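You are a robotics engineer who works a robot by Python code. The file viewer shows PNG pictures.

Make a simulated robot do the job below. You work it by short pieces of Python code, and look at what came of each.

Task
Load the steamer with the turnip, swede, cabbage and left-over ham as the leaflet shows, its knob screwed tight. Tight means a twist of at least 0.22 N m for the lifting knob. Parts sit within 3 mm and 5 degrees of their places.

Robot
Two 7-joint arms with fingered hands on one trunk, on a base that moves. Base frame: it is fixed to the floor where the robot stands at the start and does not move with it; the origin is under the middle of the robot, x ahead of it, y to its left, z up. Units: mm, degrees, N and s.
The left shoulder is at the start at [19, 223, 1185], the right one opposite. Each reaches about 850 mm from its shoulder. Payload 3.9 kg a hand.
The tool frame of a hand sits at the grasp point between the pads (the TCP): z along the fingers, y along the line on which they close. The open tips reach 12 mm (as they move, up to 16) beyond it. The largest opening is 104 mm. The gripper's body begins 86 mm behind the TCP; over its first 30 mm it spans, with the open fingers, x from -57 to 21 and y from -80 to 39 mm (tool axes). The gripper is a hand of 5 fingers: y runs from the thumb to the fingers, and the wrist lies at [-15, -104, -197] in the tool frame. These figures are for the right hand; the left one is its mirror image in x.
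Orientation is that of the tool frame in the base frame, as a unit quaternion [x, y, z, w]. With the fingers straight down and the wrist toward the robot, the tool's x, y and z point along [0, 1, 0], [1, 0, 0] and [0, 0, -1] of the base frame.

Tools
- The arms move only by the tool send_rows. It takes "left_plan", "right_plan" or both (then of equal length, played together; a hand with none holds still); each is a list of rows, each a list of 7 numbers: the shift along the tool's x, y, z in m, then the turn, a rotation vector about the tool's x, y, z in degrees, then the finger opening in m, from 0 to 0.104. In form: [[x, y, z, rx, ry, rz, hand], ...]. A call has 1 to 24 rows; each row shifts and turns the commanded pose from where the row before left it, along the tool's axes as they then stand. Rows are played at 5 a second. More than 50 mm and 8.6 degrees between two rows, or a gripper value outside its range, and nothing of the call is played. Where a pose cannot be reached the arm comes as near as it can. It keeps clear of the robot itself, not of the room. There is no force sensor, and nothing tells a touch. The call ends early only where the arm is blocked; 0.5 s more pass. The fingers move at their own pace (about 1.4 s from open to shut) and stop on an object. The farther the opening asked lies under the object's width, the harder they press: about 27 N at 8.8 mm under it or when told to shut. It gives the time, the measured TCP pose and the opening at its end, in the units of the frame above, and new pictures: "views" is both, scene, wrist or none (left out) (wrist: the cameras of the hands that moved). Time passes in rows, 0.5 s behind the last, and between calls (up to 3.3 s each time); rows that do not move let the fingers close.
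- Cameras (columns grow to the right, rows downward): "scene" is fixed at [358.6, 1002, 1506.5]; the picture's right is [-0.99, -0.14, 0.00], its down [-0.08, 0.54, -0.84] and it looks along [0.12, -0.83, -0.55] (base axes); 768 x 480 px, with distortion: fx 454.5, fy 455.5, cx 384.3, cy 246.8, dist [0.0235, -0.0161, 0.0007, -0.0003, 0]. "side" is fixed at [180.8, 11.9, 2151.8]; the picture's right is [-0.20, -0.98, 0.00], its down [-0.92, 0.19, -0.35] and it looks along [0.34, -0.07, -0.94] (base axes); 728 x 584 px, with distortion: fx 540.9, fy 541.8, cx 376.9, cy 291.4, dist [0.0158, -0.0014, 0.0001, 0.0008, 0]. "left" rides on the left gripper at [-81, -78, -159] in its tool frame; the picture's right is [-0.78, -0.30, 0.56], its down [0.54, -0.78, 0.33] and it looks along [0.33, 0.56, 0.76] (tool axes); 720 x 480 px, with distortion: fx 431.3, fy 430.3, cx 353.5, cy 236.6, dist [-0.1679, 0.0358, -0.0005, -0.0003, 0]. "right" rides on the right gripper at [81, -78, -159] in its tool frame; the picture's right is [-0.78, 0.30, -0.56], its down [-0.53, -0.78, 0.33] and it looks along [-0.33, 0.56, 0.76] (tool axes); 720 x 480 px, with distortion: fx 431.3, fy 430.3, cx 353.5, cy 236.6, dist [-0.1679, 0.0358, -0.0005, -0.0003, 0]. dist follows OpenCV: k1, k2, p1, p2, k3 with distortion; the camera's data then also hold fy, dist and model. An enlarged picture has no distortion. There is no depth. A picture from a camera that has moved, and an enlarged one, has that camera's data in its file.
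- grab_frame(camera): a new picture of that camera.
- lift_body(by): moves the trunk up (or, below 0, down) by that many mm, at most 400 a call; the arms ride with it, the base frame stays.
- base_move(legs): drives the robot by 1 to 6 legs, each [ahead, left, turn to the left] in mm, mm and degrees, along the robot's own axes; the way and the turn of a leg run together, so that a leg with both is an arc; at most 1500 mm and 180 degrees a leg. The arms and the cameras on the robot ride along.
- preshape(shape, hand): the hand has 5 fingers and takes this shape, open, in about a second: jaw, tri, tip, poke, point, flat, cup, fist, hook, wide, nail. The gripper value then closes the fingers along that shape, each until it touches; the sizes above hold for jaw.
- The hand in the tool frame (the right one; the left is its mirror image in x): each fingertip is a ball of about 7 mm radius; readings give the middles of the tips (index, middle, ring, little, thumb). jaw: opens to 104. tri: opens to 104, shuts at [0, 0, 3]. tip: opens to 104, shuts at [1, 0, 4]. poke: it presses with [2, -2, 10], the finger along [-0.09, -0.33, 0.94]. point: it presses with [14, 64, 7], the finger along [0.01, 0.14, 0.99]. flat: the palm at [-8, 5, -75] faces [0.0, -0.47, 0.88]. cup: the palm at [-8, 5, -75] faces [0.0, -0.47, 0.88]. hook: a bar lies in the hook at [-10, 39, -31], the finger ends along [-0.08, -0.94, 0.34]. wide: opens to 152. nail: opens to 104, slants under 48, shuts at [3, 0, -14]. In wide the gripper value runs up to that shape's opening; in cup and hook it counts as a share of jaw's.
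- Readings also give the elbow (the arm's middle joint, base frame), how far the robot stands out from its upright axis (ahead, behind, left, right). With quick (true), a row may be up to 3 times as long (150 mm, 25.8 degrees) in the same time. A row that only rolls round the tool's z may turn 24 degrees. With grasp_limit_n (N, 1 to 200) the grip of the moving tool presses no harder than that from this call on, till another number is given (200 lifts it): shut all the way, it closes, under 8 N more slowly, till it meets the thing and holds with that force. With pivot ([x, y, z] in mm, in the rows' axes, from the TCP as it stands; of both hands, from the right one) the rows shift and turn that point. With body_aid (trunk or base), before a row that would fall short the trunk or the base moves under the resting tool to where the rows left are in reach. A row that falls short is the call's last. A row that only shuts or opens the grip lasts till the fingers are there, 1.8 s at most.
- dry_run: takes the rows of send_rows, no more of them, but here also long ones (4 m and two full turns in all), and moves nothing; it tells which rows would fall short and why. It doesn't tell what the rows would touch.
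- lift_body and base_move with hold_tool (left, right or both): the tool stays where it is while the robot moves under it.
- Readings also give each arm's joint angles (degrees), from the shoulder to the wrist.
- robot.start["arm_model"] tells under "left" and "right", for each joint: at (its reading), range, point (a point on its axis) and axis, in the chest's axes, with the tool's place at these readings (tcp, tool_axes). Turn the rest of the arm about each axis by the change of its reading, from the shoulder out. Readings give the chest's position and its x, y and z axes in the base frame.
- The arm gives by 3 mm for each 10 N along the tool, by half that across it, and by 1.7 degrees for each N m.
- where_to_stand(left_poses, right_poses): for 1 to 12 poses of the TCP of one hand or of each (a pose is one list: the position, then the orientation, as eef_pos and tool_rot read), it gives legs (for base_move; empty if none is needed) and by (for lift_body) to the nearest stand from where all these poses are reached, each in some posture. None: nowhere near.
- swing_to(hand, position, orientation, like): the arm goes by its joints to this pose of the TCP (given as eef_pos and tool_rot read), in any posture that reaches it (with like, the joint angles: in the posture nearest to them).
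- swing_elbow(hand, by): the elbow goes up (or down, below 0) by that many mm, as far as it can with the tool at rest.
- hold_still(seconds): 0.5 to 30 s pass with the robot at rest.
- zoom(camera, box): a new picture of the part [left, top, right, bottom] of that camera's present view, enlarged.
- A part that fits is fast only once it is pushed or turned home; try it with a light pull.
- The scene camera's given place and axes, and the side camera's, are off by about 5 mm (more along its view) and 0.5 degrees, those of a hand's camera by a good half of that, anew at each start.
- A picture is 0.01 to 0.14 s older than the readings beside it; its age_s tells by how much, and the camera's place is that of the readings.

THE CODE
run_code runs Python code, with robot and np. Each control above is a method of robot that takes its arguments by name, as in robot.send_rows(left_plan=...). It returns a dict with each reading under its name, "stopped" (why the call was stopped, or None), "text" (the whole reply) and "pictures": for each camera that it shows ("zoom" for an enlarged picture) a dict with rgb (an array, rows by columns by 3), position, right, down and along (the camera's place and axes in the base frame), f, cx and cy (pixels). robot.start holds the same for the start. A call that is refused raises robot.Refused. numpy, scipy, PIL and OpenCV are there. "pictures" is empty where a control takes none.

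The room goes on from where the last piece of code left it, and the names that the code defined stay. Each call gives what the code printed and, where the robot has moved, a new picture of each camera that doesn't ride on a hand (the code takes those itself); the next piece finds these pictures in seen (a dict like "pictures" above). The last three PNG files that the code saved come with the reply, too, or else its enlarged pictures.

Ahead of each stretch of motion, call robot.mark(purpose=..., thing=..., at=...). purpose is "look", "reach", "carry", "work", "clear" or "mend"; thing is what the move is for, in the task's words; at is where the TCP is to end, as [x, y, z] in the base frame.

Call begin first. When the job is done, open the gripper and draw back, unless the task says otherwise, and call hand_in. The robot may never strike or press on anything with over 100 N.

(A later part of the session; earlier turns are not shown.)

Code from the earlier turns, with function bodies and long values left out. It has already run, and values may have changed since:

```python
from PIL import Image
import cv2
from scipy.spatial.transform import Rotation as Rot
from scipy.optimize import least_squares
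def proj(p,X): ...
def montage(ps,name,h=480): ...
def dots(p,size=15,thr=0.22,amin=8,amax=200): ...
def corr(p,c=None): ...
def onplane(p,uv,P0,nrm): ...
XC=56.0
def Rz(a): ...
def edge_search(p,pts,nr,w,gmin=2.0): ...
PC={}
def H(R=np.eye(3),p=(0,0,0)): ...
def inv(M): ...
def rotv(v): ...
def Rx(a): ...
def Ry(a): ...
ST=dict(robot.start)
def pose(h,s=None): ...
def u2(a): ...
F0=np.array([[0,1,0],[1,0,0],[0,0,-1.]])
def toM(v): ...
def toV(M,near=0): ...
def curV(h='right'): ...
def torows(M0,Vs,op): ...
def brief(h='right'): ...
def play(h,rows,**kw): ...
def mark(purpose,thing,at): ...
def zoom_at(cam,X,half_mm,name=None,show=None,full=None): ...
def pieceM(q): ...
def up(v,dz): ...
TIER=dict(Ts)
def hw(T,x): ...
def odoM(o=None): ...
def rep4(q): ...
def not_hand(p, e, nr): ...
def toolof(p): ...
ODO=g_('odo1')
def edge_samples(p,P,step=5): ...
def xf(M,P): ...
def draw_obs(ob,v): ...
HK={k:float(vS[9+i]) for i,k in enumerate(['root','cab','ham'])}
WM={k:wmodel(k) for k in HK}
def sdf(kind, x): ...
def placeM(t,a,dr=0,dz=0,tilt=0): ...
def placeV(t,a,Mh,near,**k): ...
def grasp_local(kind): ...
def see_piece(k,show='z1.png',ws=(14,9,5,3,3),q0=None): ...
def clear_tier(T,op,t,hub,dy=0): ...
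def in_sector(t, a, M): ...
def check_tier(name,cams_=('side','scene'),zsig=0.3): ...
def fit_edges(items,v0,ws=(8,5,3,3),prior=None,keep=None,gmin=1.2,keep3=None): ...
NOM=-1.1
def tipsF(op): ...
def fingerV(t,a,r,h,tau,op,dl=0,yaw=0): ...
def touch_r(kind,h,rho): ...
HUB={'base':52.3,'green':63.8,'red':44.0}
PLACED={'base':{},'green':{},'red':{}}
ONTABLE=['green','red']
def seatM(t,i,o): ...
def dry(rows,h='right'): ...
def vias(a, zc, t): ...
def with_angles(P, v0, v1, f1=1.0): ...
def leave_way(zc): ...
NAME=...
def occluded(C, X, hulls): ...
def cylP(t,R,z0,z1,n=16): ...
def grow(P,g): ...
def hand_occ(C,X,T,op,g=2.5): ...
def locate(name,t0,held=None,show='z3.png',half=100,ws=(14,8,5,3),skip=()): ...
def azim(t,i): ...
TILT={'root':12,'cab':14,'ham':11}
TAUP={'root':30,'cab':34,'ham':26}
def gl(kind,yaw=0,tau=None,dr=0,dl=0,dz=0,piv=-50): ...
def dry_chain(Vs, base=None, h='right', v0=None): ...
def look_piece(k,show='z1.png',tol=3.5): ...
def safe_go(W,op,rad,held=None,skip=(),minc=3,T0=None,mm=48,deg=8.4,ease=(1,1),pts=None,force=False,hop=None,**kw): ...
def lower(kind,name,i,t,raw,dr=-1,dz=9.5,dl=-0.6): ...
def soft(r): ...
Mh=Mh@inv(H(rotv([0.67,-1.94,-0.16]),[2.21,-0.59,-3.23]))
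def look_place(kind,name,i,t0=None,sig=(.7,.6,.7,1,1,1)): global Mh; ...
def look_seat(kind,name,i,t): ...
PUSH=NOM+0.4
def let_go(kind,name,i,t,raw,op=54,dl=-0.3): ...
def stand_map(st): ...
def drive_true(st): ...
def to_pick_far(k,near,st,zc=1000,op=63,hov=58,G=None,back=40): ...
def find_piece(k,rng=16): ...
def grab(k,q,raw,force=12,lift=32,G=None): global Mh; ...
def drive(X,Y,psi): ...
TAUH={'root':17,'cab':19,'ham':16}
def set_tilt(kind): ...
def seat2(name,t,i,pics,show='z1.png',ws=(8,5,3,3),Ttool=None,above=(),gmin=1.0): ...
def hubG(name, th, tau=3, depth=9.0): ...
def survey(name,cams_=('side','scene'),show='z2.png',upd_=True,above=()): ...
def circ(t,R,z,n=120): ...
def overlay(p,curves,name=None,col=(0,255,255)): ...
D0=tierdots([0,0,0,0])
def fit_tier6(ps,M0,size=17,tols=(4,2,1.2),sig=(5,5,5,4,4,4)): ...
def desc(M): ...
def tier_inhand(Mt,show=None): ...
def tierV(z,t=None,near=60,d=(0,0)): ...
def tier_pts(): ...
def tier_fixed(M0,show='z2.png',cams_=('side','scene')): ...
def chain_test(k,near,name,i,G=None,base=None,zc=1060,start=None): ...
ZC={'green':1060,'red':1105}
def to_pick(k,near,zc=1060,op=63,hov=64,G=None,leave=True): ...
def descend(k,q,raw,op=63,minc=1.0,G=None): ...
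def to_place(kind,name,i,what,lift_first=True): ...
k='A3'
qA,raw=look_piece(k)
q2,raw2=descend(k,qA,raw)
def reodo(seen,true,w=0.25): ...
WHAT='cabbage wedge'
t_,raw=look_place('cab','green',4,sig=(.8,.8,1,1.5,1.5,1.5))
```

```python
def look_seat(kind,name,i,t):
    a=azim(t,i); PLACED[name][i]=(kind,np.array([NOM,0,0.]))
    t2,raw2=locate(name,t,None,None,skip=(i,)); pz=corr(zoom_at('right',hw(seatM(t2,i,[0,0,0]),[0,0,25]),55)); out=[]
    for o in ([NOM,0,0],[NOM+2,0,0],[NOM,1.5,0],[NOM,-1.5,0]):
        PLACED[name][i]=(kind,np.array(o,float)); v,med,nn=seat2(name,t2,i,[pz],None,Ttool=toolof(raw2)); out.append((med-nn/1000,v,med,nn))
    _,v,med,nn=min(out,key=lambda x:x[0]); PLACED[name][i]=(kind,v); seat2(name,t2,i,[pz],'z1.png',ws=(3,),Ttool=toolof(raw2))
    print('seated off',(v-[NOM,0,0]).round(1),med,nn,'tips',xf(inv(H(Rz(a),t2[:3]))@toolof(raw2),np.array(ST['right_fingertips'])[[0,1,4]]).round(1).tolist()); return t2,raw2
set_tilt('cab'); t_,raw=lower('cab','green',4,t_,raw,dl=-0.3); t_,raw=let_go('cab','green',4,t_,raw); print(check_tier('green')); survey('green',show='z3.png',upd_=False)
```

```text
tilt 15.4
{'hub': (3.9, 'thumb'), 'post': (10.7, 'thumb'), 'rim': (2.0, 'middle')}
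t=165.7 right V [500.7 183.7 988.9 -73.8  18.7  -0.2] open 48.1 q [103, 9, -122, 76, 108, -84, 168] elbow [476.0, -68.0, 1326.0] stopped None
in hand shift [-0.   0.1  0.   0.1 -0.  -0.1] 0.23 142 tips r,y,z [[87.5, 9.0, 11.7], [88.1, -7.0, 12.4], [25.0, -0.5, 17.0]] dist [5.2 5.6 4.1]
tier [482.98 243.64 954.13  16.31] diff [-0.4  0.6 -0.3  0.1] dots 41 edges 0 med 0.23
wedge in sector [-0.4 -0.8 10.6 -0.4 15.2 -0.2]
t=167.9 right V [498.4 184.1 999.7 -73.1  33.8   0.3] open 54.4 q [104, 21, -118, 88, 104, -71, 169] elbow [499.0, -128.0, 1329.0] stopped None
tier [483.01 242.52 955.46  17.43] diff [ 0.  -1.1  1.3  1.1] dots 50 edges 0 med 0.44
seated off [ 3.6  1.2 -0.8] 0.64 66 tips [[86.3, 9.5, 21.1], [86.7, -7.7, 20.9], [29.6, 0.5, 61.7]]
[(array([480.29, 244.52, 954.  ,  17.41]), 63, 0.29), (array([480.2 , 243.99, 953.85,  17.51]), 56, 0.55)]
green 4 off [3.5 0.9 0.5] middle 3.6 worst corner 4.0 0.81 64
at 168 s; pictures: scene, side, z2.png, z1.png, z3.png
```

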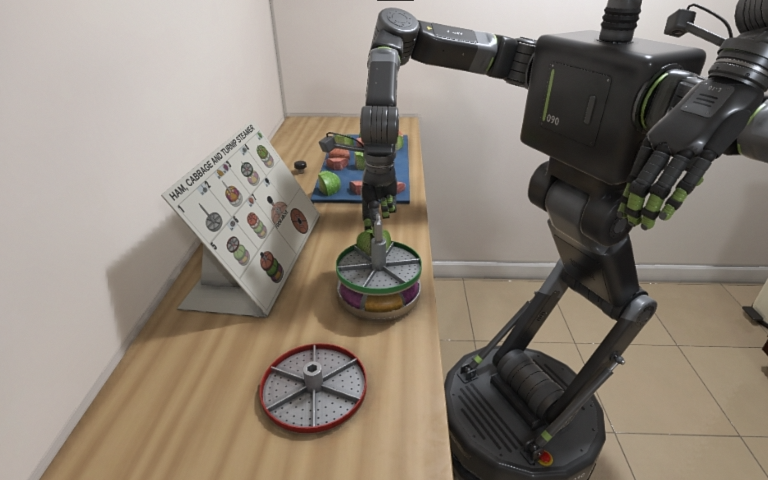

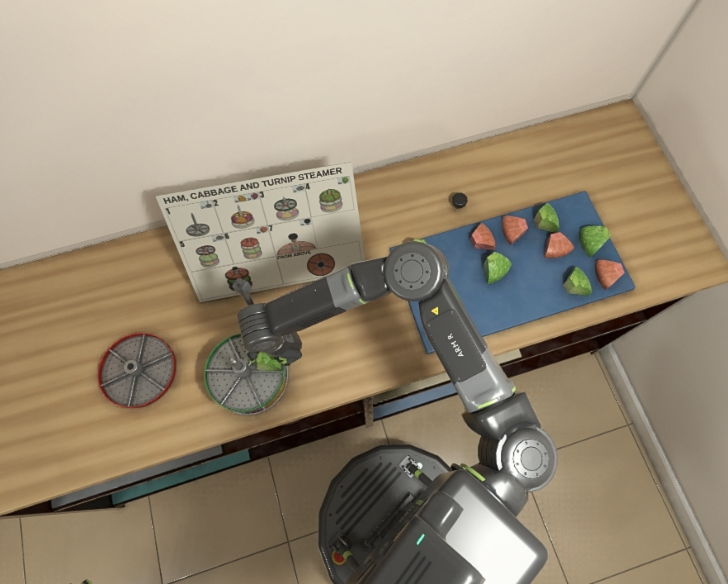

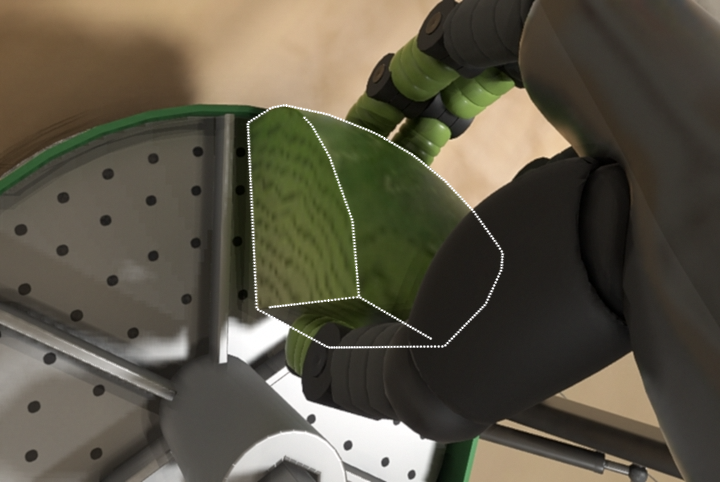

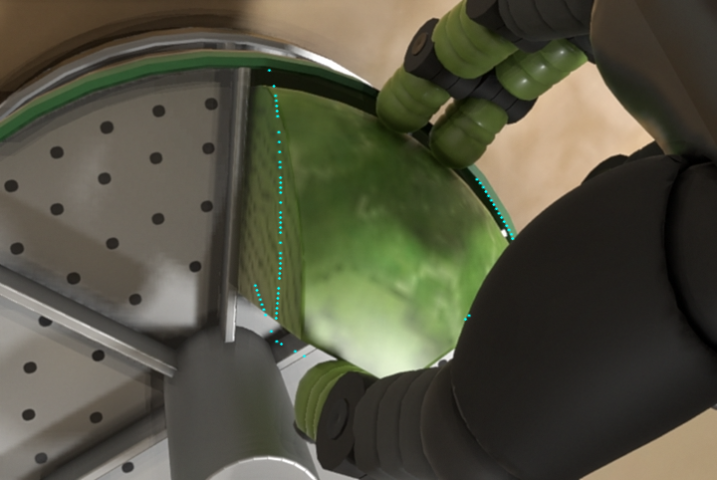

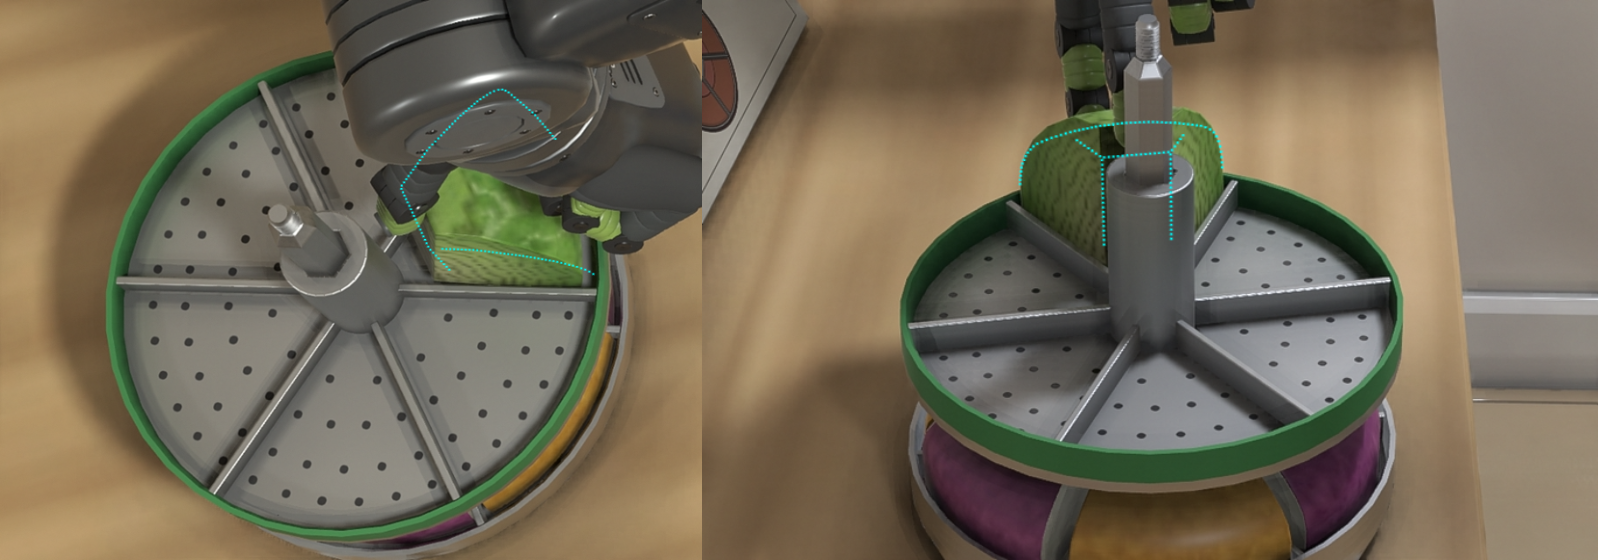

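```python
raw=zoom_at('right',hw(seatM(t_,4,[0,0,0]),[0,0,25]),62); pz=corr(raw); a=azim(t_,4); best=[]
for tl in (4,8,12):
    M0=placeM(t_,a,-1,0,tl); Mv=lambda v:M0@H(rotv(v[3:6]),v[:3]); Tt=toolof(raw)
    v,med,nn,obs=fit_edges([(pz,lambda v:xf(Mv(v),WM['cab']))],np.zeros(6),ws=(10,6,4,3),keep=not_hand,keep3=lambda X:(X[:,2]>t_[2]+13)&~hand_occ(pz['position'],X,Tt,54),prior=lambda v:soft(v/np.array([3,2,3,2,5,2])),gmin=.9)
    print(tl,in_sector(t_,a,Mv(v)).round(1),med.round(2),nn); best.append((med,Mv(v),draw_obs(obs[0],v)))
_,Mc,im=min(best,key=lambda x:x[0]); Image.fromarray(im).save('z1.png')
tips=xf(inv(Mc)@Tt,np.array(ST['right_fingertips'])[[0,1,4]]); print((tips+[XC,0,0]).round(1),sdf('cab',tips).round(1))
Mw=tier_fixed(pieceM(TIER['green']),'z2.png')
```

```text
4 [-1.9 -1.1 -1.7 -0.7  4.3  0.2] 0.1 208
8 [-3.6  2.9  3.1  1.  12.9  0.6] 0.3 232
12 [-2.1  2.  -3.9  2.  10.2  1.9] 0.23 218
[[86.5  9.  23.1]
 [86.9 -8.2 22.9]
 [27.   0.6 59.4]] [5.6 5.8 7.9]
fixed cameras: tier off the post [-0.37  0.14] z 954.1 yaw,pitch,roll [1.82 0.01 0.71] [63, 64] 0.26 vs hand [-0.15  0.56  0.16  0.71  0.02  1.2 ]
at 168 s; pictures: z1.png, z2.png
```

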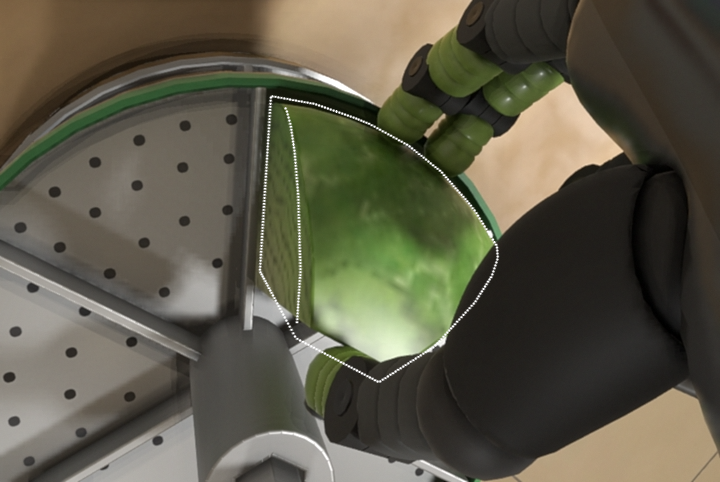

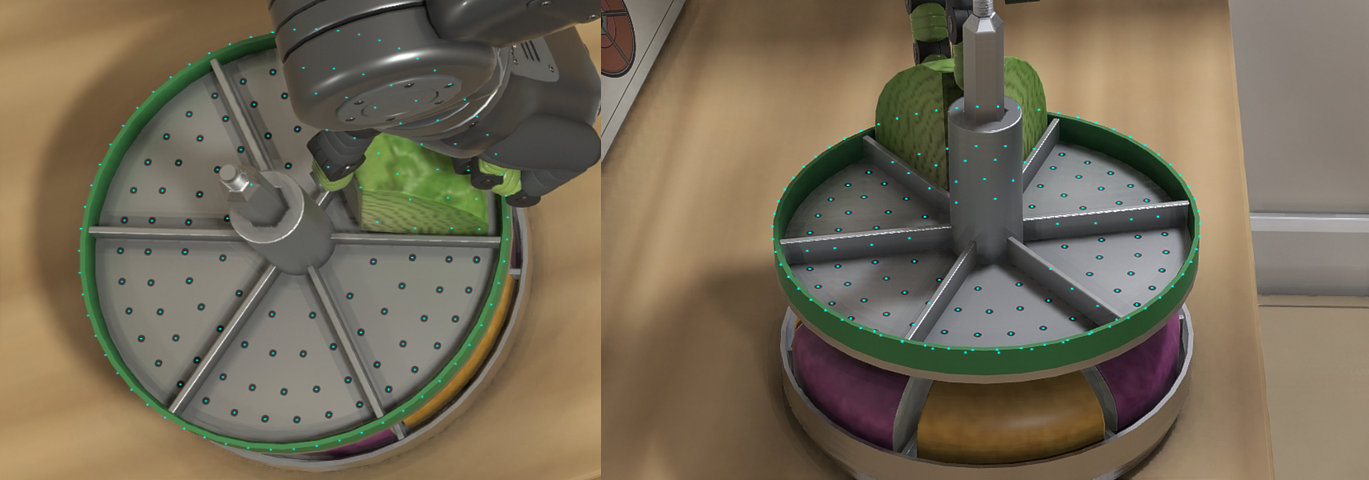

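```python
def tierM(t): 
    return pieceM(t) if len(t)==4 else H(rotv([t[4],t[5],0])@Rz(t[3]),t[:3])
r0=touch_r('cab',21.5,6); T0=toolof(raw); a=azim(t_,4); tt=t_.copy(); tt[2]-=1.0
Vs=[fingerV(tt,a,90,21.5,36,59),fingerV(tt,a,90,21.5,36,59),fingerV(tt,a,r0+1.5,21.5,36,59),fingerV(tt,a,r0+PUSH,21.5,36,59)]
print(clear_tier(toM(Vs[-1]),59,tt,64)); rows=torows(T0,Vs,59); print(dry(rows)[0]); mark('mend','cabbage wedge',Vs[-1])
play('right',rows); brief()
Mw=tier_fixed(Mw,'z2.png'); zoom_at('right',hw(seatM(t_,4,[0,0,0]),[0,0,25]),62,None,'z1.png');
```

```text
{'hub': (4.1, 'nail'), 'post': (10.5, 'nail'), 'rim': (2.9, 'middle')}
True
t=169.2 right V [ 499.6  185.3 1000.5  -72.7   35.9    0. ] open 58.2 q [104, 22, -117, 88, 104, -70, 168] elbow [500.0, -136.0, 1330.0] stopped None
fixed cameras: tier off the post [-0.34  0.3 ] z 954.1 yaw,pitch,roll [ 1.8  -0.02  0.88] [63, 65] 0.26 vs hand [ 0.07  0.14  0.04  0.16 -0.03 -0.03]
at 169 s; pictures: scene, side, z2.png, z1.png
```

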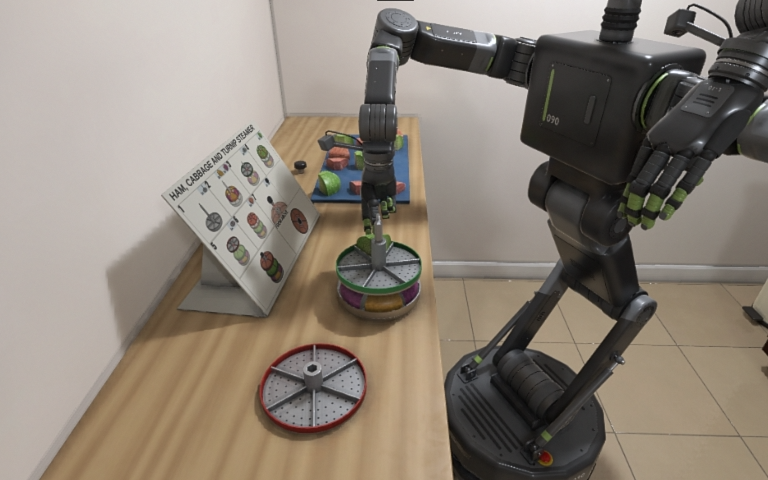

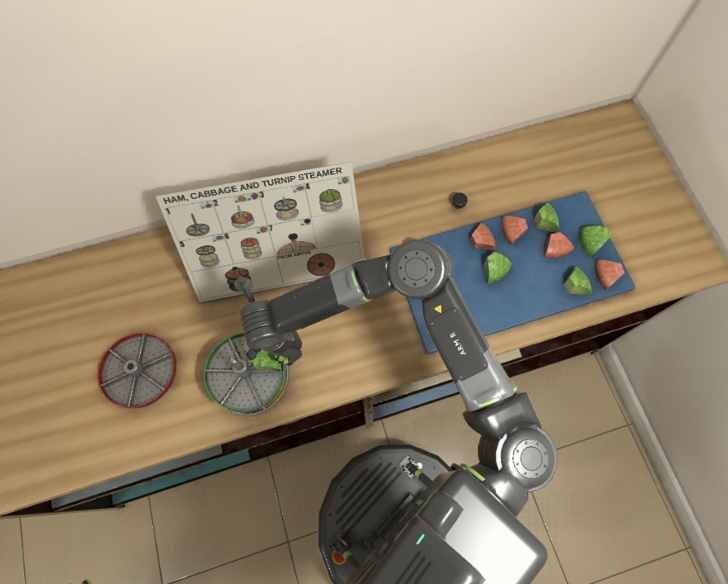

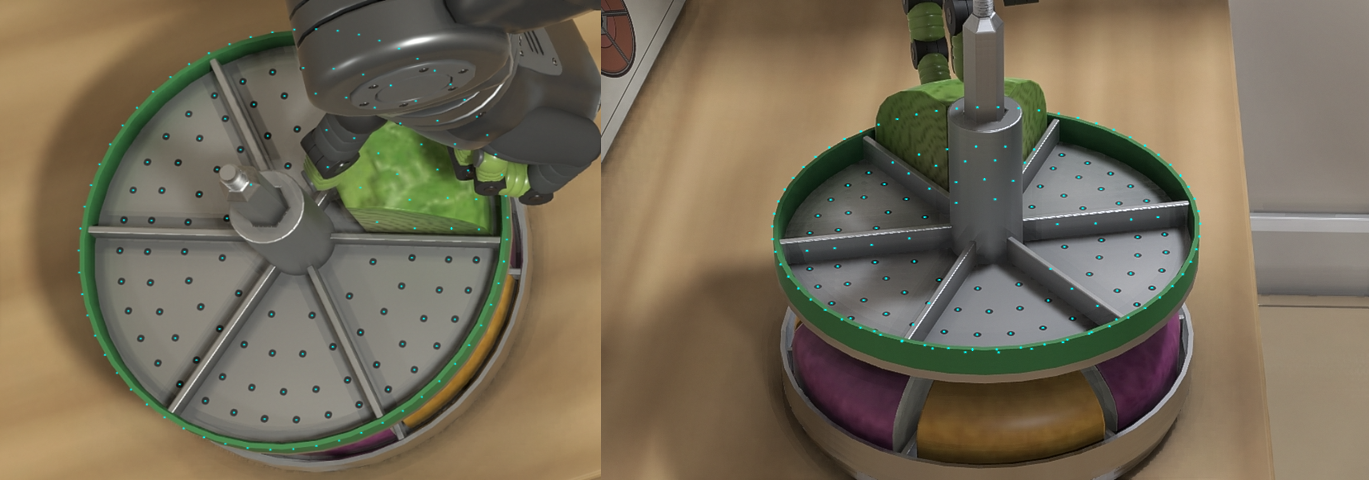

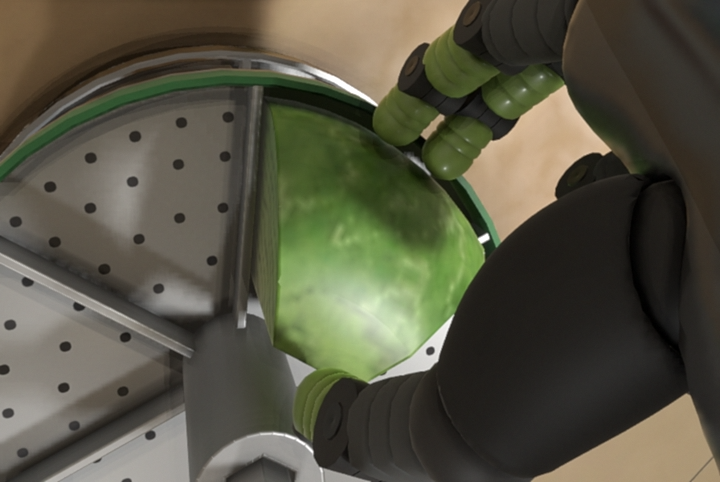

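```python
def t6(t): t=np.array(t,float); return t if len(t)==6 else np.r_[t,0,0]
def frameM(t,a): t=t6(t); return H(rotv([t[4],t[5],0])@Rz(a),t[:3])
def tierM(t): return frameM(t,t[3])
def tvec(M):
    z=M[:3,2]; rv=np.degrees([-z[1],z[0],0]); R=rotv(rv).T@M[:3,:3]; return np.r_[M[:3,3],np.degrees(np.arctan2(R[1,0],R[0,0])),rv[:2]]
def placeM(t,a,dr=0,dz=0,tilt=0): return frameM(t,a)@H(np.eye(3),[83+dr,0,dz])@H(Ry(tilt))@H(np.eye(3),[XC-83,0,0])
def fingerV(t,a,r,h,tau,op,dl=0,yaw=0):
    R=Rz(yaw)@F0@Rx(tau); return toV(frameM(t,a)@H(R,np.array([r,dl,h])-R@tipsF(op)),a)
def in_sector(t,a,M):
    L=inv(frameM(t,a))@M; e=hw(L,[83-XC,0,0]); return np.r_[e-[83,0,0],Rot.from_matrix(L[:3,:3]).as_euler('ZYX',degrees=True)]
def rep4(q): return np.r_[hw(inv(odoM()),q[:3]),q[3]-ODO[2],q[4:]]
def true4(q): return np.r_[hw(odoM(),q[:3]),q[3]+ODO[2],q[4:]]
def tier_curves(name):
    P=[];Tn=[];K=[]
    a=np.radians(np.arange(0,360,3)+1.5); c=np.c_[np.cos(a),np.sin(a),0*a]; tg_=np.c_[-np.sin(a),np.cos(a),0*a]
    for R_,z_,k_ in ((87.8,12,'rim'),(87.8,0,'rimlow')): P.append(c*R_+[0,0,z_]); Tn.append(tg_); K+=[k_]*len(a)
    P.append(c[::4]*14.9+[0,0,HUB[name]-.2]); Tn.append(tg_[::4]); K+=['hub']*len(a[::4])
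    for j in range(6):
        u=u2(60*j); n_=u2(60*j+90); r=np.arange(20,84,2.)
        for s_ in(-1,1): P.append(r[:,None]*u+s_*1.25*n_+[0,0,12]); Tn.append(np.tile(u,(len(r),1))); K+=['rib']*len(r)
    return np.concatenate(P),np.concatenate(Tn),np.array(K)
def upper_hulls(name,t):
    out=[]; order=['base','green','red']; d=np.array(t[:3])-TIER[name][:3]
    for n in order[order.index(name)+1:]:
        if n not in ONTABLE: tt=TIER[n][:3]+d; out.append(grow(cylP(tt,90,tt[2]-4,tt[2]+30,24),1))
    return out
def fit_full(name,t0,pics,Ttool=None,held=None,use_pieces=True,skip=(),ws=(6,4,3,2.5),sig=(4,4,3,2,.7,.7),dtol=(3,2,1.3,1.1),dsize=15,show=None):
    t0=t6(t0); t=t0.copy(); CP,CT,CK=tier_curves(name); DD=[dots(p,size=dsize,amin=5,amax=500) for p in pics]
    for w,dt in zip(ws,dtol):
        M=tierM(t); hulls={i:grow(xf(seatM(t,i,o),WM[kd]),.7) for i,(kd,o) in PLACED[name].items()}
        hubh=grow(cylP(t,15,t[2],t[2]+HUB[name]-3),1.0); oth=[grow(cylP(t,8.1,t[2],1078),1.5)]+([grow(xf(Ttool@held[1],WM[held[0]]),1.5)] if held else [])+upper_hulls(name,t)
        ob=[]
        for p,Dd in zip(pics,DD):
            C=p['position']
            def vis(X,hs):
                ok=~occluded(C,X,hs)&((X-C)@p['along']>30)
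                return ok&~hand_occ(C,X,Ttool,ST['right_opening']) if Ttool is not None else ok
            X=xf(M,CP); uv=proj(p,X); d=proj(p,X+CT@M[:3,:3].T*.5)-uv; nr=np.c_[d[:,1],-d[:,0]]/np.linalg.norm(d,axis=1)[:,None]
            e,ok=edge_search(p,uv,nr,min(w,3.5) if w<5 else 4,2.0); rad=(X-t[:3])*[1,1,0]; ok&=vis(X,oth+[hubh]+list(hulls.values()))&((CK!='rimlow')|(((C-X)*rad).sum(1)/88/np.linalg.norm(C-X,axis=1)>.25)&(name!='base'))
            if w>=5: ok&=CK!='rib'
            ob.append(('c',p,np.where(ok)[0],nr[ok],e[ok]))
            if len(Dd):
                Xd=xf(inv(M),onplane(p,Dd,M[:3,3],M[:3,2])); dd=np.linalg.norm(Xd[:,None]-D0[None],axis=2); j=dd.argmin(1); ok=(dd.min(1)<dt)&vis(xf(M,D0[j]),oth+[hubh]+list(hulls.values())); ob.append(('d',p,j[ok],None,Dd[ok]))
            if use_pieces:
                for i,(kd,o) in PLACED[name].items():
                    P=xf(seatM(t,i,o),WM[kd])
                    if i in skip or ((P-C)@p['along']).min()<40: continue
                    S=edge_samples(p,P); a=S[:,0].astype(int); b=S[:,1].astype(int); tt=S[:,2:3]; nr=S[:,3:]; X=P[a]*(1-tt)+P[b]*tt
                    e,ok=edge_search(p,proj(p,X),nr,w,2.0); ok&=(xf(inv(M),X)[:,2]>14)&vis(X,oth+[hubh]+[h for j,h in hulls.items() if j!=i])
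                    ob.append(('p',p,xf(inv(M),X[ok]),nr[ok],e[ok]))
        def rs(t):
            M=tierM(t); r=[soft((t-t0)/np.array(sig))]
            for k_,p,j,nr,e in ob:
                if not len(j): continue
                if k_=='d': r.append(2.5*(proj(p,xf(M,D0[j]))-e).ravel())
                else: r.append(((proj(p,xf(M,CP[j] if k_=='c' else j))-e)*nr).sum(1))
            return np.concatenate(r)
        s=least_squares(rs,t,loss='cauchy',f_scale=max(.8,w/4),max_nfev=25); t=s.x
    cnt={k_:sum(len(o[2]) for o in ob if o[0]==k_) for k_ in 'dcp'}; cnt['rib']=sum(int((CK[o[2]]=='rib').sum()) for o in ob if o[0]=='c'); med=round(float(np.median(np.abs(s.fun[150:]))),2)
    if show:
        M=tierM(t); ims=[overlay(p,[xf(M,D0[j] if k_=='d' else CP[j] if k_=='c' else j) for k_,pp,j,nr,e in ob if pp is p and len(j)]) for p in pics]
        montage([cv2.resize(i,None,fx=520/i.shape[0],fy=520/i.shape[0]) for i in ims],show)
    return t,cnt,med
def locate(name,t0,held=None,show='z3.png',half=100,skip=()):
    raw=zoom_at('right',t0[:3]+[0,0,15],half); t0=t6(t0)
    t,cnt,med=fit_full(name,t0,[corr(raw)],toolof(raw),held,skip=skip,ws=(13,8,5,3,2.5),dtol=(4,3,2,1.3,1.1),dsize=17,show=show)
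    print('tier',t.round(2),'diff',(t-t0).round(1),cnt,med)
    if cnt['d']*4+cnt['p']<70 or med>.8: raise RuntimeError('tier not well seen')
    return t,raw
def survey(name,cams_=('side','scene'),show='z2.png',upd_=True,fit=True):
    t=t6(TIER[name]); ps=[corr(zoom_at(c,t[:3]+[0,0,20],100)) for c in cams_]; ims=[p['rgb'].copy() for p in ps]; Tt=odoM()@pose('right'); tB=t6(TIER['base'])
    if fit:
        t,cnt,med=fit_full(name,t,ps,Tt,use_pieces=False,sig=(1.5,1.5,1,3,1.5,1.5)); print(name,'off the post',(t[:2]-tB[:2]).round(1),'z',t[2].round(1),'yaw',(t[3]-tB[3]).round(2),'tilt',t[4:].round(2),cnt,med)
        if upd_: TIER[name]=t
    for p,im in zip(ps,ims):
        CP,_,CK=tier_curves(name)
        for x in proj(p,xf(tierM(t),CP[CK!='rimlow'][::2])): cv2.circle(im,(int(x[0]*16),int(x[1]*16)),7,(255,0,255),-1,cv2.LINE_AA,4)
    for i in sorted(PLACED[name]):
        kind,o=PLACED[name][i]; out=[]
        for d_ in ([0,0,0],[1.5,0,0],[-1.5,0,0],[0,1.5,0],[0,-1.5,0]):
            PLACED[name][i]=(kind,o+d_); v,med,nn=seat2(name,t,i,ps,None,ws=(4,3,2.5),Ttool=Tt,above=upper_hulls(name,t),gmin=1.6); out.append((med-nn/500,v,med,nn))
        _,v,med,nn=min(out,key=lambda x:x[0]); PLACED[name][i]=(kind,v if upd_ and nn>50 and med<.6 else o)
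        Pw=xf(seatM(t,i,v),WM[kind]); d=np.linalg.norm(Pw-xf(seatM(t,i,[NOM,0,0]),WM[kind]),axis=1).max()
        tn_=np.r_[tB[:2],t[2],tB[3],0,0]; db=np.linalg.norm(hw(seatM(t,i,v),[0,0,18])-hw(seatM(tn_,i,[NOM,0,0]),[0,0,18]))
        print(name,i,'off',(v-[NOM,0,0]).round(1),'middle',np.hypot(v[0]-NOM,v[1]).round(1),'worst corner',d.round(1),'against the base',db.round(1),med,nn)
        for p,im in zip(ps,ims):
            S=edge_samples(p,Pw,4); a=S[:,0].astype(int); b=S[:,1].astype(int); tt=S[:,2:3]; X=Pw[a]*(1-tt)+Pw[b]*tt
            for x in proj(p,X[X[:,2]>t[2]+14]): cv2.circle(im,(int(x[0]*16),int(x[1]*16)),8,(0,255,255),-1,cv2.LINE_AA,4)
    if show: montage([cv2.resize(i,None,fx=560/i.shape[0],fy=560/i.shape[0]) for i in ims],show)
TIER['green']=tvec(Mw); PLACED['green'][4]=('cab',np.array([NOM,0,0.])); survey('green')
t_,raw=look_seat('cab','green',4,rep4(TIER['green']))
```

```text
green off the post [-0.4  0.3] z 954.0 yaw 1.78 tilt [0.79 0.15] {'d': 126, 'c': 768, 'p': 0, 'rib': 484} 0.55
green 4 off [-1.5  0.4 -0.1] middle 1.6 worst corner 1.6 against the base 2.5 0.3 82
tier [483.16 243.88 953.64  17.38   1.25   0.54] diff [ 0.6  0.8 -0.3 -0.   0.5  0.4] {'d': 50, 'c': 262, 'p': 0, 'rib': 183} 0.65
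seated off [-1.8 -0.5  0.5] 0.5 102 tips [[86.8, 8.6, 23.0], [86.0, -9.8, 23.8], [27.8, 1.3, 67.4]]
at 169 s; pictures: z2.png, z1.png
```

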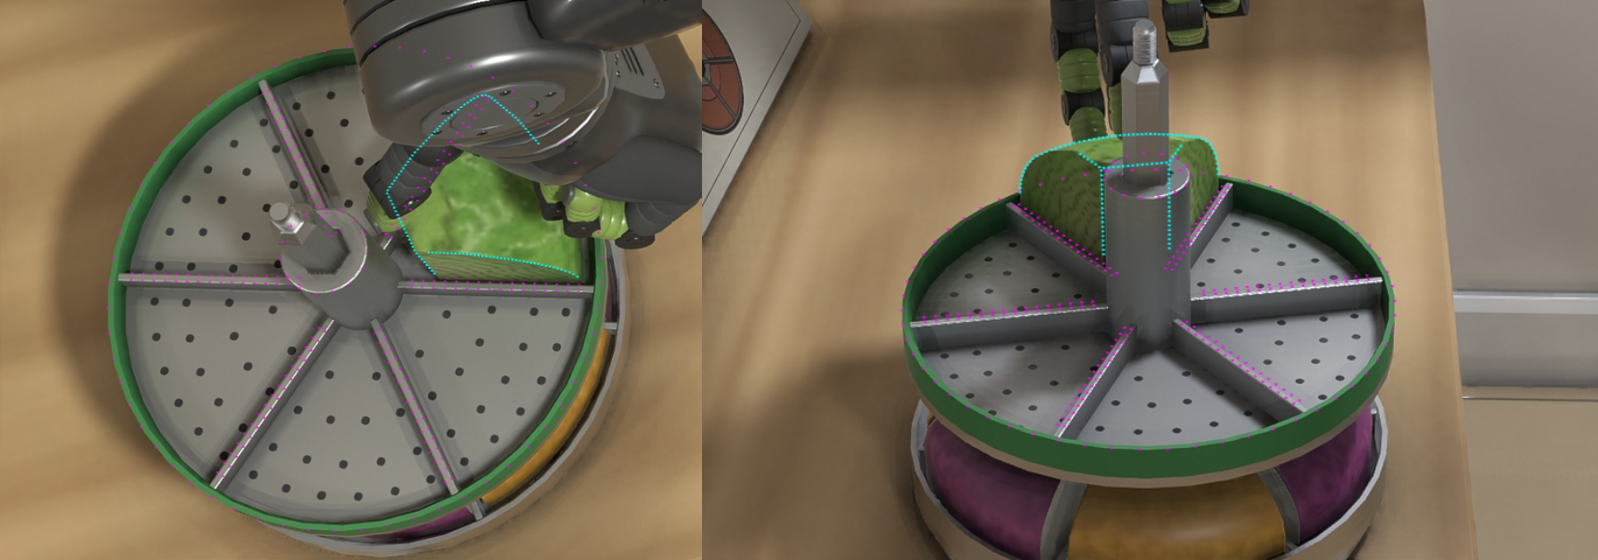

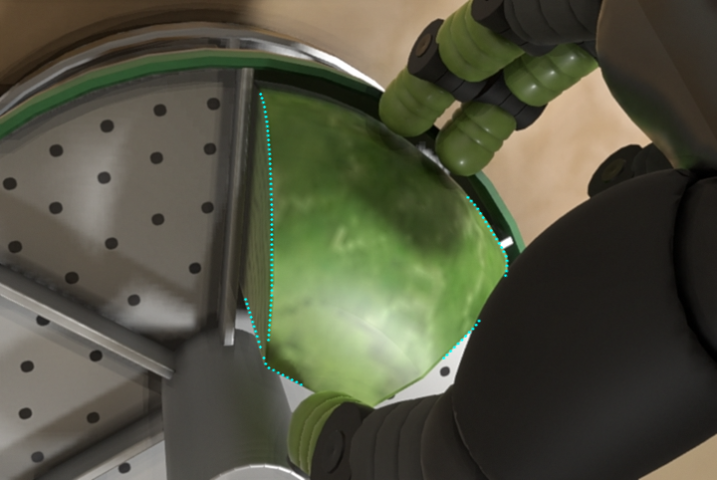

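```python
_tc=tier_curves
def tier_curves(name):
    P,Tn,K=_tc(name); P[K=='rib',2]=10.0; return P,Tn,K
TAUP['cab']=36; OPP={'root':54,'cab':59,'ham':55}
def let_go(kind,name,i,t,raw,op=54,dl=-0.3,turn=0):
    a=azim(t,i); T0=toolof(raw); s_=in_sector(t,a,T0@Mh); pre=[]; op2=OPP[kind]
    if abs(s_[1])>4.5 or not -5<s_[0]<3.5 or not 5<s_[2]<14 or abs(s_[3])>4: raise RuntimeError('not over its place')
    T1=T0
    if abs(s_[1]-dl)>1.1 or not -2.3<s_[0]<0.3 or s_[2]>11 or abs(s_[3])>1.5:
        v1=placeV(t,a,Mh,a,dr=-1,dz=min(9.5,max(s_[2],8.5)),tilt=TILT[kind])+np.r_[dl*u2(a+90),0,0,0]; pre=torows(T0,[v1,v1],0); T1=toM(v1)
    r0=touch_r(kind,21.5,6); v1=toV(inv(frameM(t,a))@T1,0); tau0=v1[4]; tp=TAUP[kind]; n=max(2,int(np.ceil(np.hypot(tp-tau0,np.hypot(v1[3],v1[5]))/6.5)))
    Vs=[]; ops=[]; l0=hw(inv(frameM(t,a))@T1,tipsF(48))[1]
    for j in range(n):
        f=(j+1)/n; o=op if j==0 and op2-op>=3 else (op2 if op2-op>=3 else op); Vs.append(fingerV(t,a,91,21.5,tau0+(tp-tau0)*f,o,yaw=v1[3]*(1-f),dl=(1-f)*l0)); ops.append(o)
    Vs+=[fingerV(t,a,90,21.5,tp,o),fingerV(t,a,r0+1.5,21.5,tp,o),fingerV(t,a,r0+PUSH,21.5,tp,o)]; ops+=[o]*3
    rows=pre+[[0,0,0,0,0,0,op/1000]]+torows(T1,Vs,ops); ok,txt=dry(rows)
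    if not ok: print(txt); raise RuntimeError('reach')
    mark('carry',WHAT,Vs[-1]); play('right',rows); brief()
    return look_seat(kind,name,i,t)
def fetch(k,near,name,G=None,op=63,minc=1.0):
    to_pick(k,near,zc=ZC[name],op=op,G=G); survey(name,show='z3.png')
    q,raw=look_piece(k,tol=4.5); q2,raw2=descend(k,q,raw,op=op,minc=minc,G=G); grab(k,q2,raw2,G=G,force=12 if G is None else 10)
fetch('A5',-78,'green')
```

```text
19 rows {} clear {}
t=174.2 right V [ 556.2 -569.2  976.5  -77.6    5.3   -0.1] open 61.0 q [100, 122, -107, 101, 52, -85, 97] elbow [231.0, -546.0, 1229.0] stopped None
green off the post [-0.4  0.3] z 954.1 yaw 1.77 tilt [0.76 0.23] {'d': 132, 'c': 940, 'p': 0, 'rib': 630} 0.29
green 4 off [-1.4  0.2 -0. ] middle 1.4 worst corner 1.4 against the base 2.4 0.24 139
A5 seen [ 557.04 -570.99  896.33  -77.44] diff [2.19 0.65 0.81 0.31] 0.3 174
4 rows {} clear {'A5': (2.8, 'index', 3.0), 'A6': (6.2, 'middle', 3.0)}
t=175.3 right V [ 553.9 -571.7  912.5  -77.6    4.9   -0.2] open 61.0 q [100, 119, -121, 97, 48, -74, 104] elbow [247.0, -546.0, 1229.0] stopped None
A5 seen [ 555.66 -570.63  895.25  -77.68] diff [-1.38  0.36 -1.08 -0.25] 0.28 164
hand off [ 0.5 -0.9 -0.6 -0.1 -0.  -0. ]
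shut on 47.9
t=177.8 right V [ 554.8 -571.5  946.2  -77.6    5.    -0. ] open 47.5 q [100, 121, -114, 99, 50, -79, 100] elbow [238.0, -546.0, 1233.0] stopped None
in hand shift [ 0.8  0.3 -0.6  0.5  0.4  0.3] 0.23 156 tips r,y,z [[87.5, 8.3, 11.0], [88.7, -9.4, 10.4], [24.8, 0.0, 17.6]] dist [5.1 6.4 4.2]
at 178 s; pictures: scene, side, z3.png, z1.png, z2.png
```

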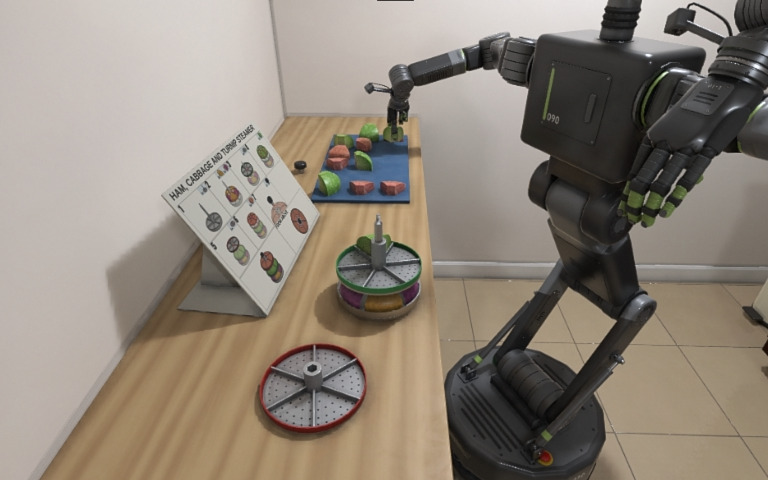

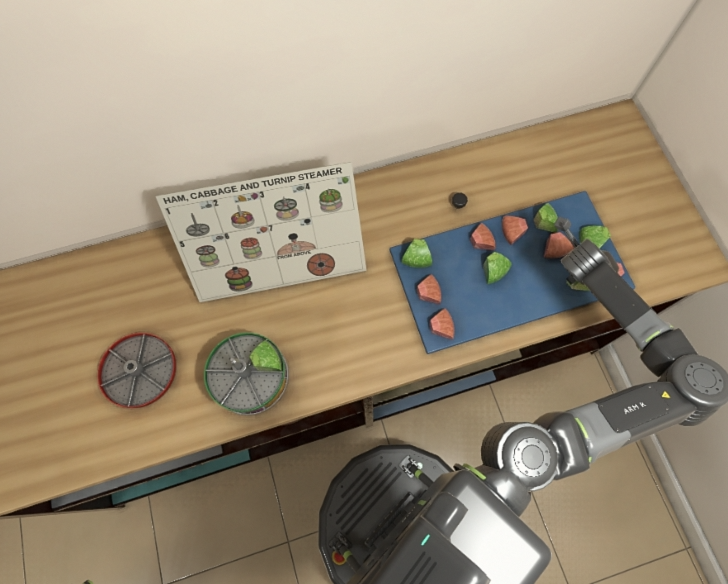

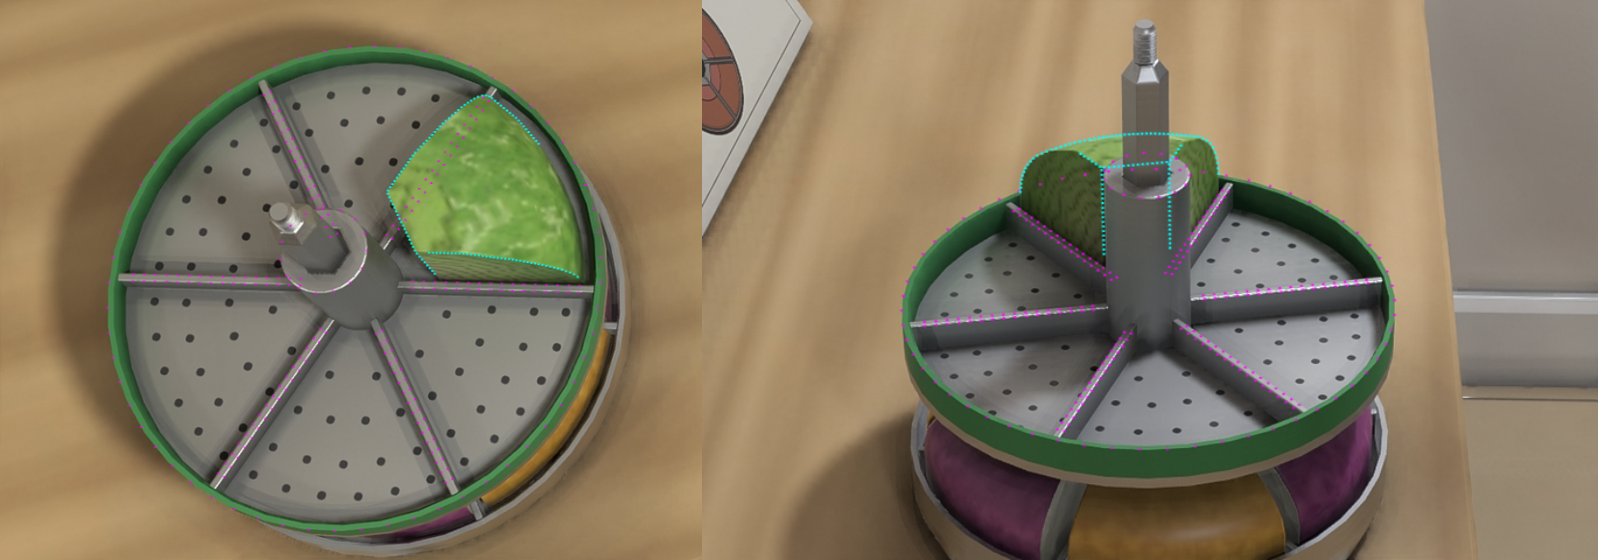

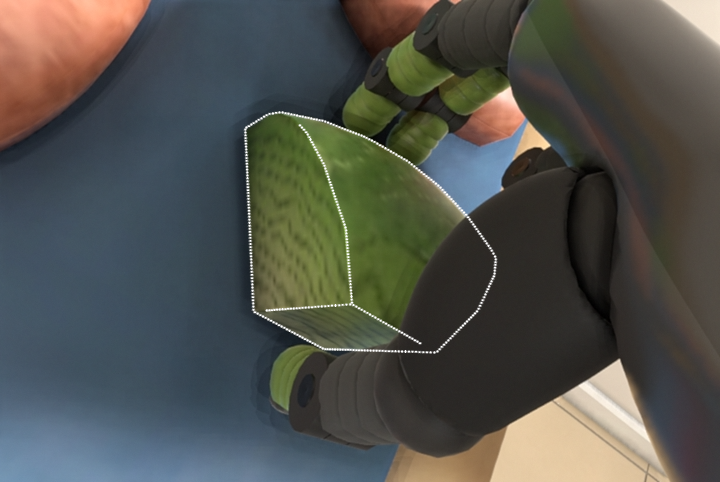

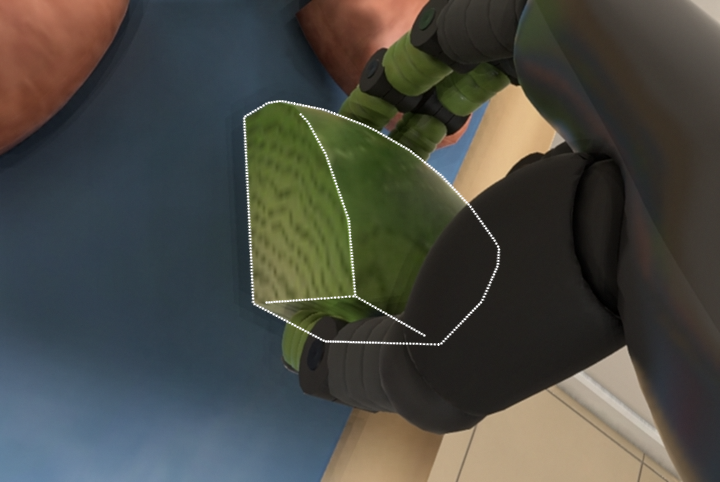

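```python
def put(kind,name,i,lift_first=True,slant=False):
    global t_,raw
    set_tilt(kind); to_place(kind,name,i,WHAT,lift_first); t_,raw=look_place(kind,name,i,sig=(.8,.8,1,3 if slant else 1.5,1.5,1.5))
    s_=in_sector(t_,azim(t_,i),toolof(raw)@Mh)
    if abs(s_[1])>6 or abs(s_[0]-5)>7: raise RuntimeError('hover off')
    set_tilt(kind); t_,raw=lower(kind,name,i,t_,raw,dl=-0.3); t_,raw=let_go(kind,name,i,t_,raw)
put('cab','green',5)
```

```text
tilt 14.4
20 rows {} clear {'green4': (9.6, 'held', 19.0)}
t=182.9 right V [ 547.5  227.7 1018.6  -12.7   19.1   -0.2] open 47.1 q [93, 13, -100, 68, 78, -87, 104] elbow [490.0, -82.0, 1276.0] stopped None
in hand shift [ 0.3  0.3 -0.5  0.1  0.3  0.1] 0.29 145 tips r,y,z [[87.1, 8.0, 11.6], [88.3, -9.6, 11.1], [24.4, -0.2, 17.9]] dist [4.7 6.1 4.6]
tier [482.73 244.94 953.64  17.49   1.06   0.35] diff [-0.4  1.6 -0.5  0.1  0.3  0.1] {'d': 46, 'c': 260, 'p': 48, 'rib': 197} 0.67
wedge in sector [ 5.4  0.8 41.1  0.  14.3 -0.3]
tilt 14.8
{'hub': (3.8, 'thumb'), 'post': (10.7, 'thumb'), 'rim': (0.4, 'middle')}
t=183.9 right V [540.8 229.3 986.8 -12.6  19.7   0. ] open 47.1 q [90, 13, -100, 68, 77, -84, 105] elbow [487.0, -81.0, 1262.0] stopped None
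in hand shift [ 0.1  0.   0.   0.1 -0.2  0. ] 0.31 123 tips r,y,z [[87.0, 8.0, 11.4], [88.2, -9.7, 11.0], [24.4, -0.2, 18.0]] dist [4.6 6.  4.7]
tier [482.73 244.6  954.47  17.59   0.99   0.11] diff [-0.  -0.3  0.8  0.1 -0.1 -0.2] {'d': 40, 'c': 237, 'p': 49, 'rib': 175} 0.71
wedge in sector [-1.7 -0.7  9.   0.  15.  -0.1]
t=186.1 right V [ 540.3  229.9 1001.9  -12.3   36.1    1.1] open 59.6 q [88, 15, -94, 59, 89, -84, 92] elbow [492.0, -92.0, 1252.0] stopped None
tier [483.38 244.75 954.14  16.56   0.97   1.16] diff [ 0.6  0.1 -0.3 -1.  -0.   1.1] {'d': 50, 'c': 268, 'p': 21, 'rib': 184} 0.53
seated off [ 0.5 -1.  -0.7] 0.25 77 tips [[87.6, 6.7, 22.6], [87.9, -10.1, 21.8], [27.5, -1.7, 66.1]]
at 186 s; pictures: scene, side, z2.png, z3.png, z1.png
```

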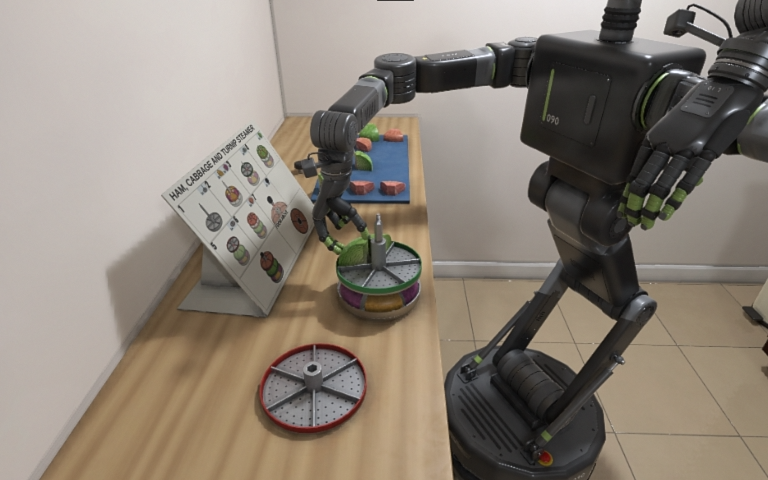

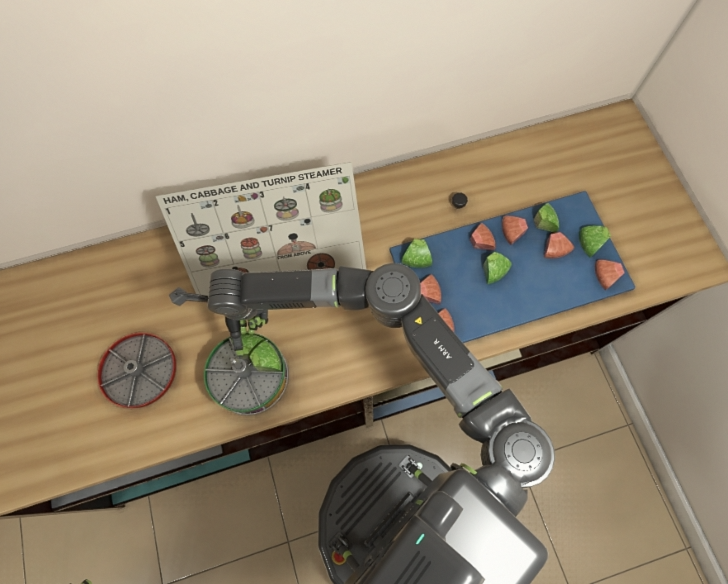

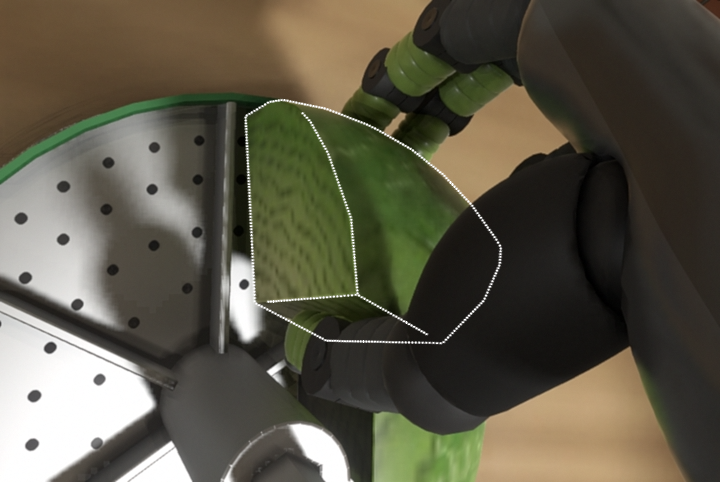

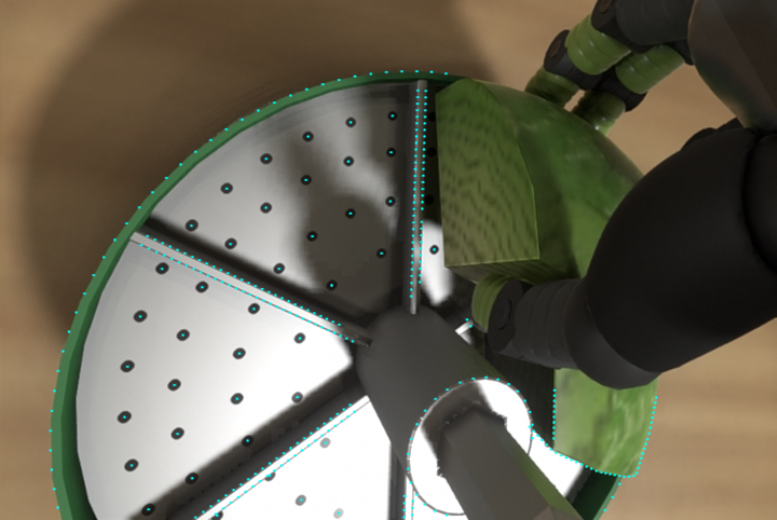

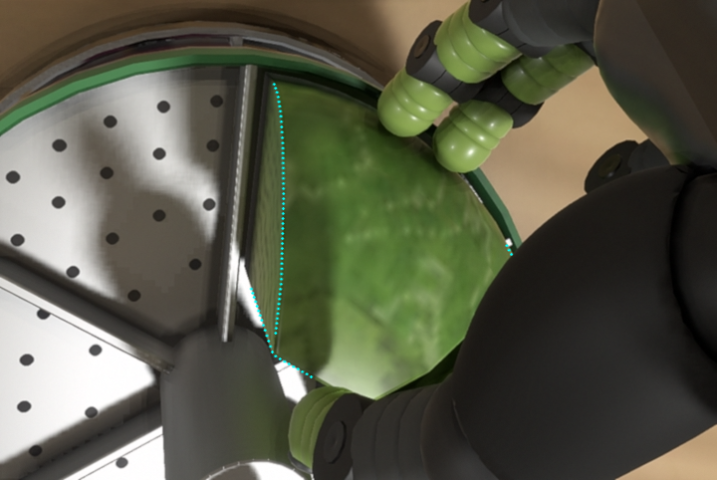

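```python
def locate(name,t0,held=None,show='z3.png',half=100,skip=()):
    raw=zoom_at('right',t0[:3]+[0,0,15],half); t0=t6(t0)
    t,cnt,med=fit_full(name,t0,[corr(raw)],toolof(raw),held,skip=skip,ws=(13,8,5,3,2.5),dtol=(4,3,2,1.3,1.1),dsize=17,show=show)
    print('tier',t.round(2),'diff',(t-t0).round(1),cnt,med)
    if cnt['d']*4+cnt['p']+cnt['c']/3<100 or med>1.0: raise RuntimeError('tier not well seen')
    return t,raw
fetch('C5',-87,'green')
```

```text
20 rows {} clear {}
t=191.3 right V [ 741.5 -549.3  975.4  -86.5    5.3   -0.2] open 62.9 q [83, 82, -102, 50, 69, -76, 96] elbow [428.0, -445.0, 1254.0] stopped None
green off the post [-0.5  0.5] z 954.2 yaw 0.73 tilt [0.87 0.95] {'d': 108, 'c': 846, 'p': 0, 'rib': 549} 0.27
green 4 off [-1.4  0.5 -0.2] middle 1.5 worst corner 1.6 against the base 2.3 0.13 118
green 5 off [ 0.5 -0.8 -1. ] middle 0.9 worst corner 1.6 against the base 1.2 0.33 210
C5 seen [ 738.07 -549.73  896.68  -86.63] diff [-0.06  1.    1.16  0.33] 0.33 166
4 rows {} clear {'C5': (2.0, 'index', 2.7), 'C4': (6.1, 'thumb', 2.3)}
t=192.6 right V [ 737.5 -550.6  913.5  -86.5    4.8   -0.2] open 62.9 q [73, 78, -104, 45, 75, -67, 99] elbow [440.0, -434.0, 1237.0] stopped None
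C5 seen [ 738.42 -549.93  896.54  -86.59] diff [ 0.35 -0.2  -0.14  0.03] 0.26 126
hand off [ 0.1 -0.2 -0.4  0.  -0.2 -0.2]
shut on 48.7
t=195.0 right V [ 738.8 -550.8  945.4  -86.5    4.8   -0.2] open 47.7 q [77, 81, -102, 49, 71, -72, 98] elbow [434.0, -447.0, 1247.0] stopped None
in hand shift [-0.8 -0.5  0.1 -0.5  0.6  0. ] 0.21 151 tips r,y,z [[87.0, 9.2, 10.6], [88.3, -8.7, 10.4], [25.1, 0.0, 15.9]] dist [4.7 6.  4. ]
at 195 s; pictures: scene, side, z3.png, z1.png, z2.png
```

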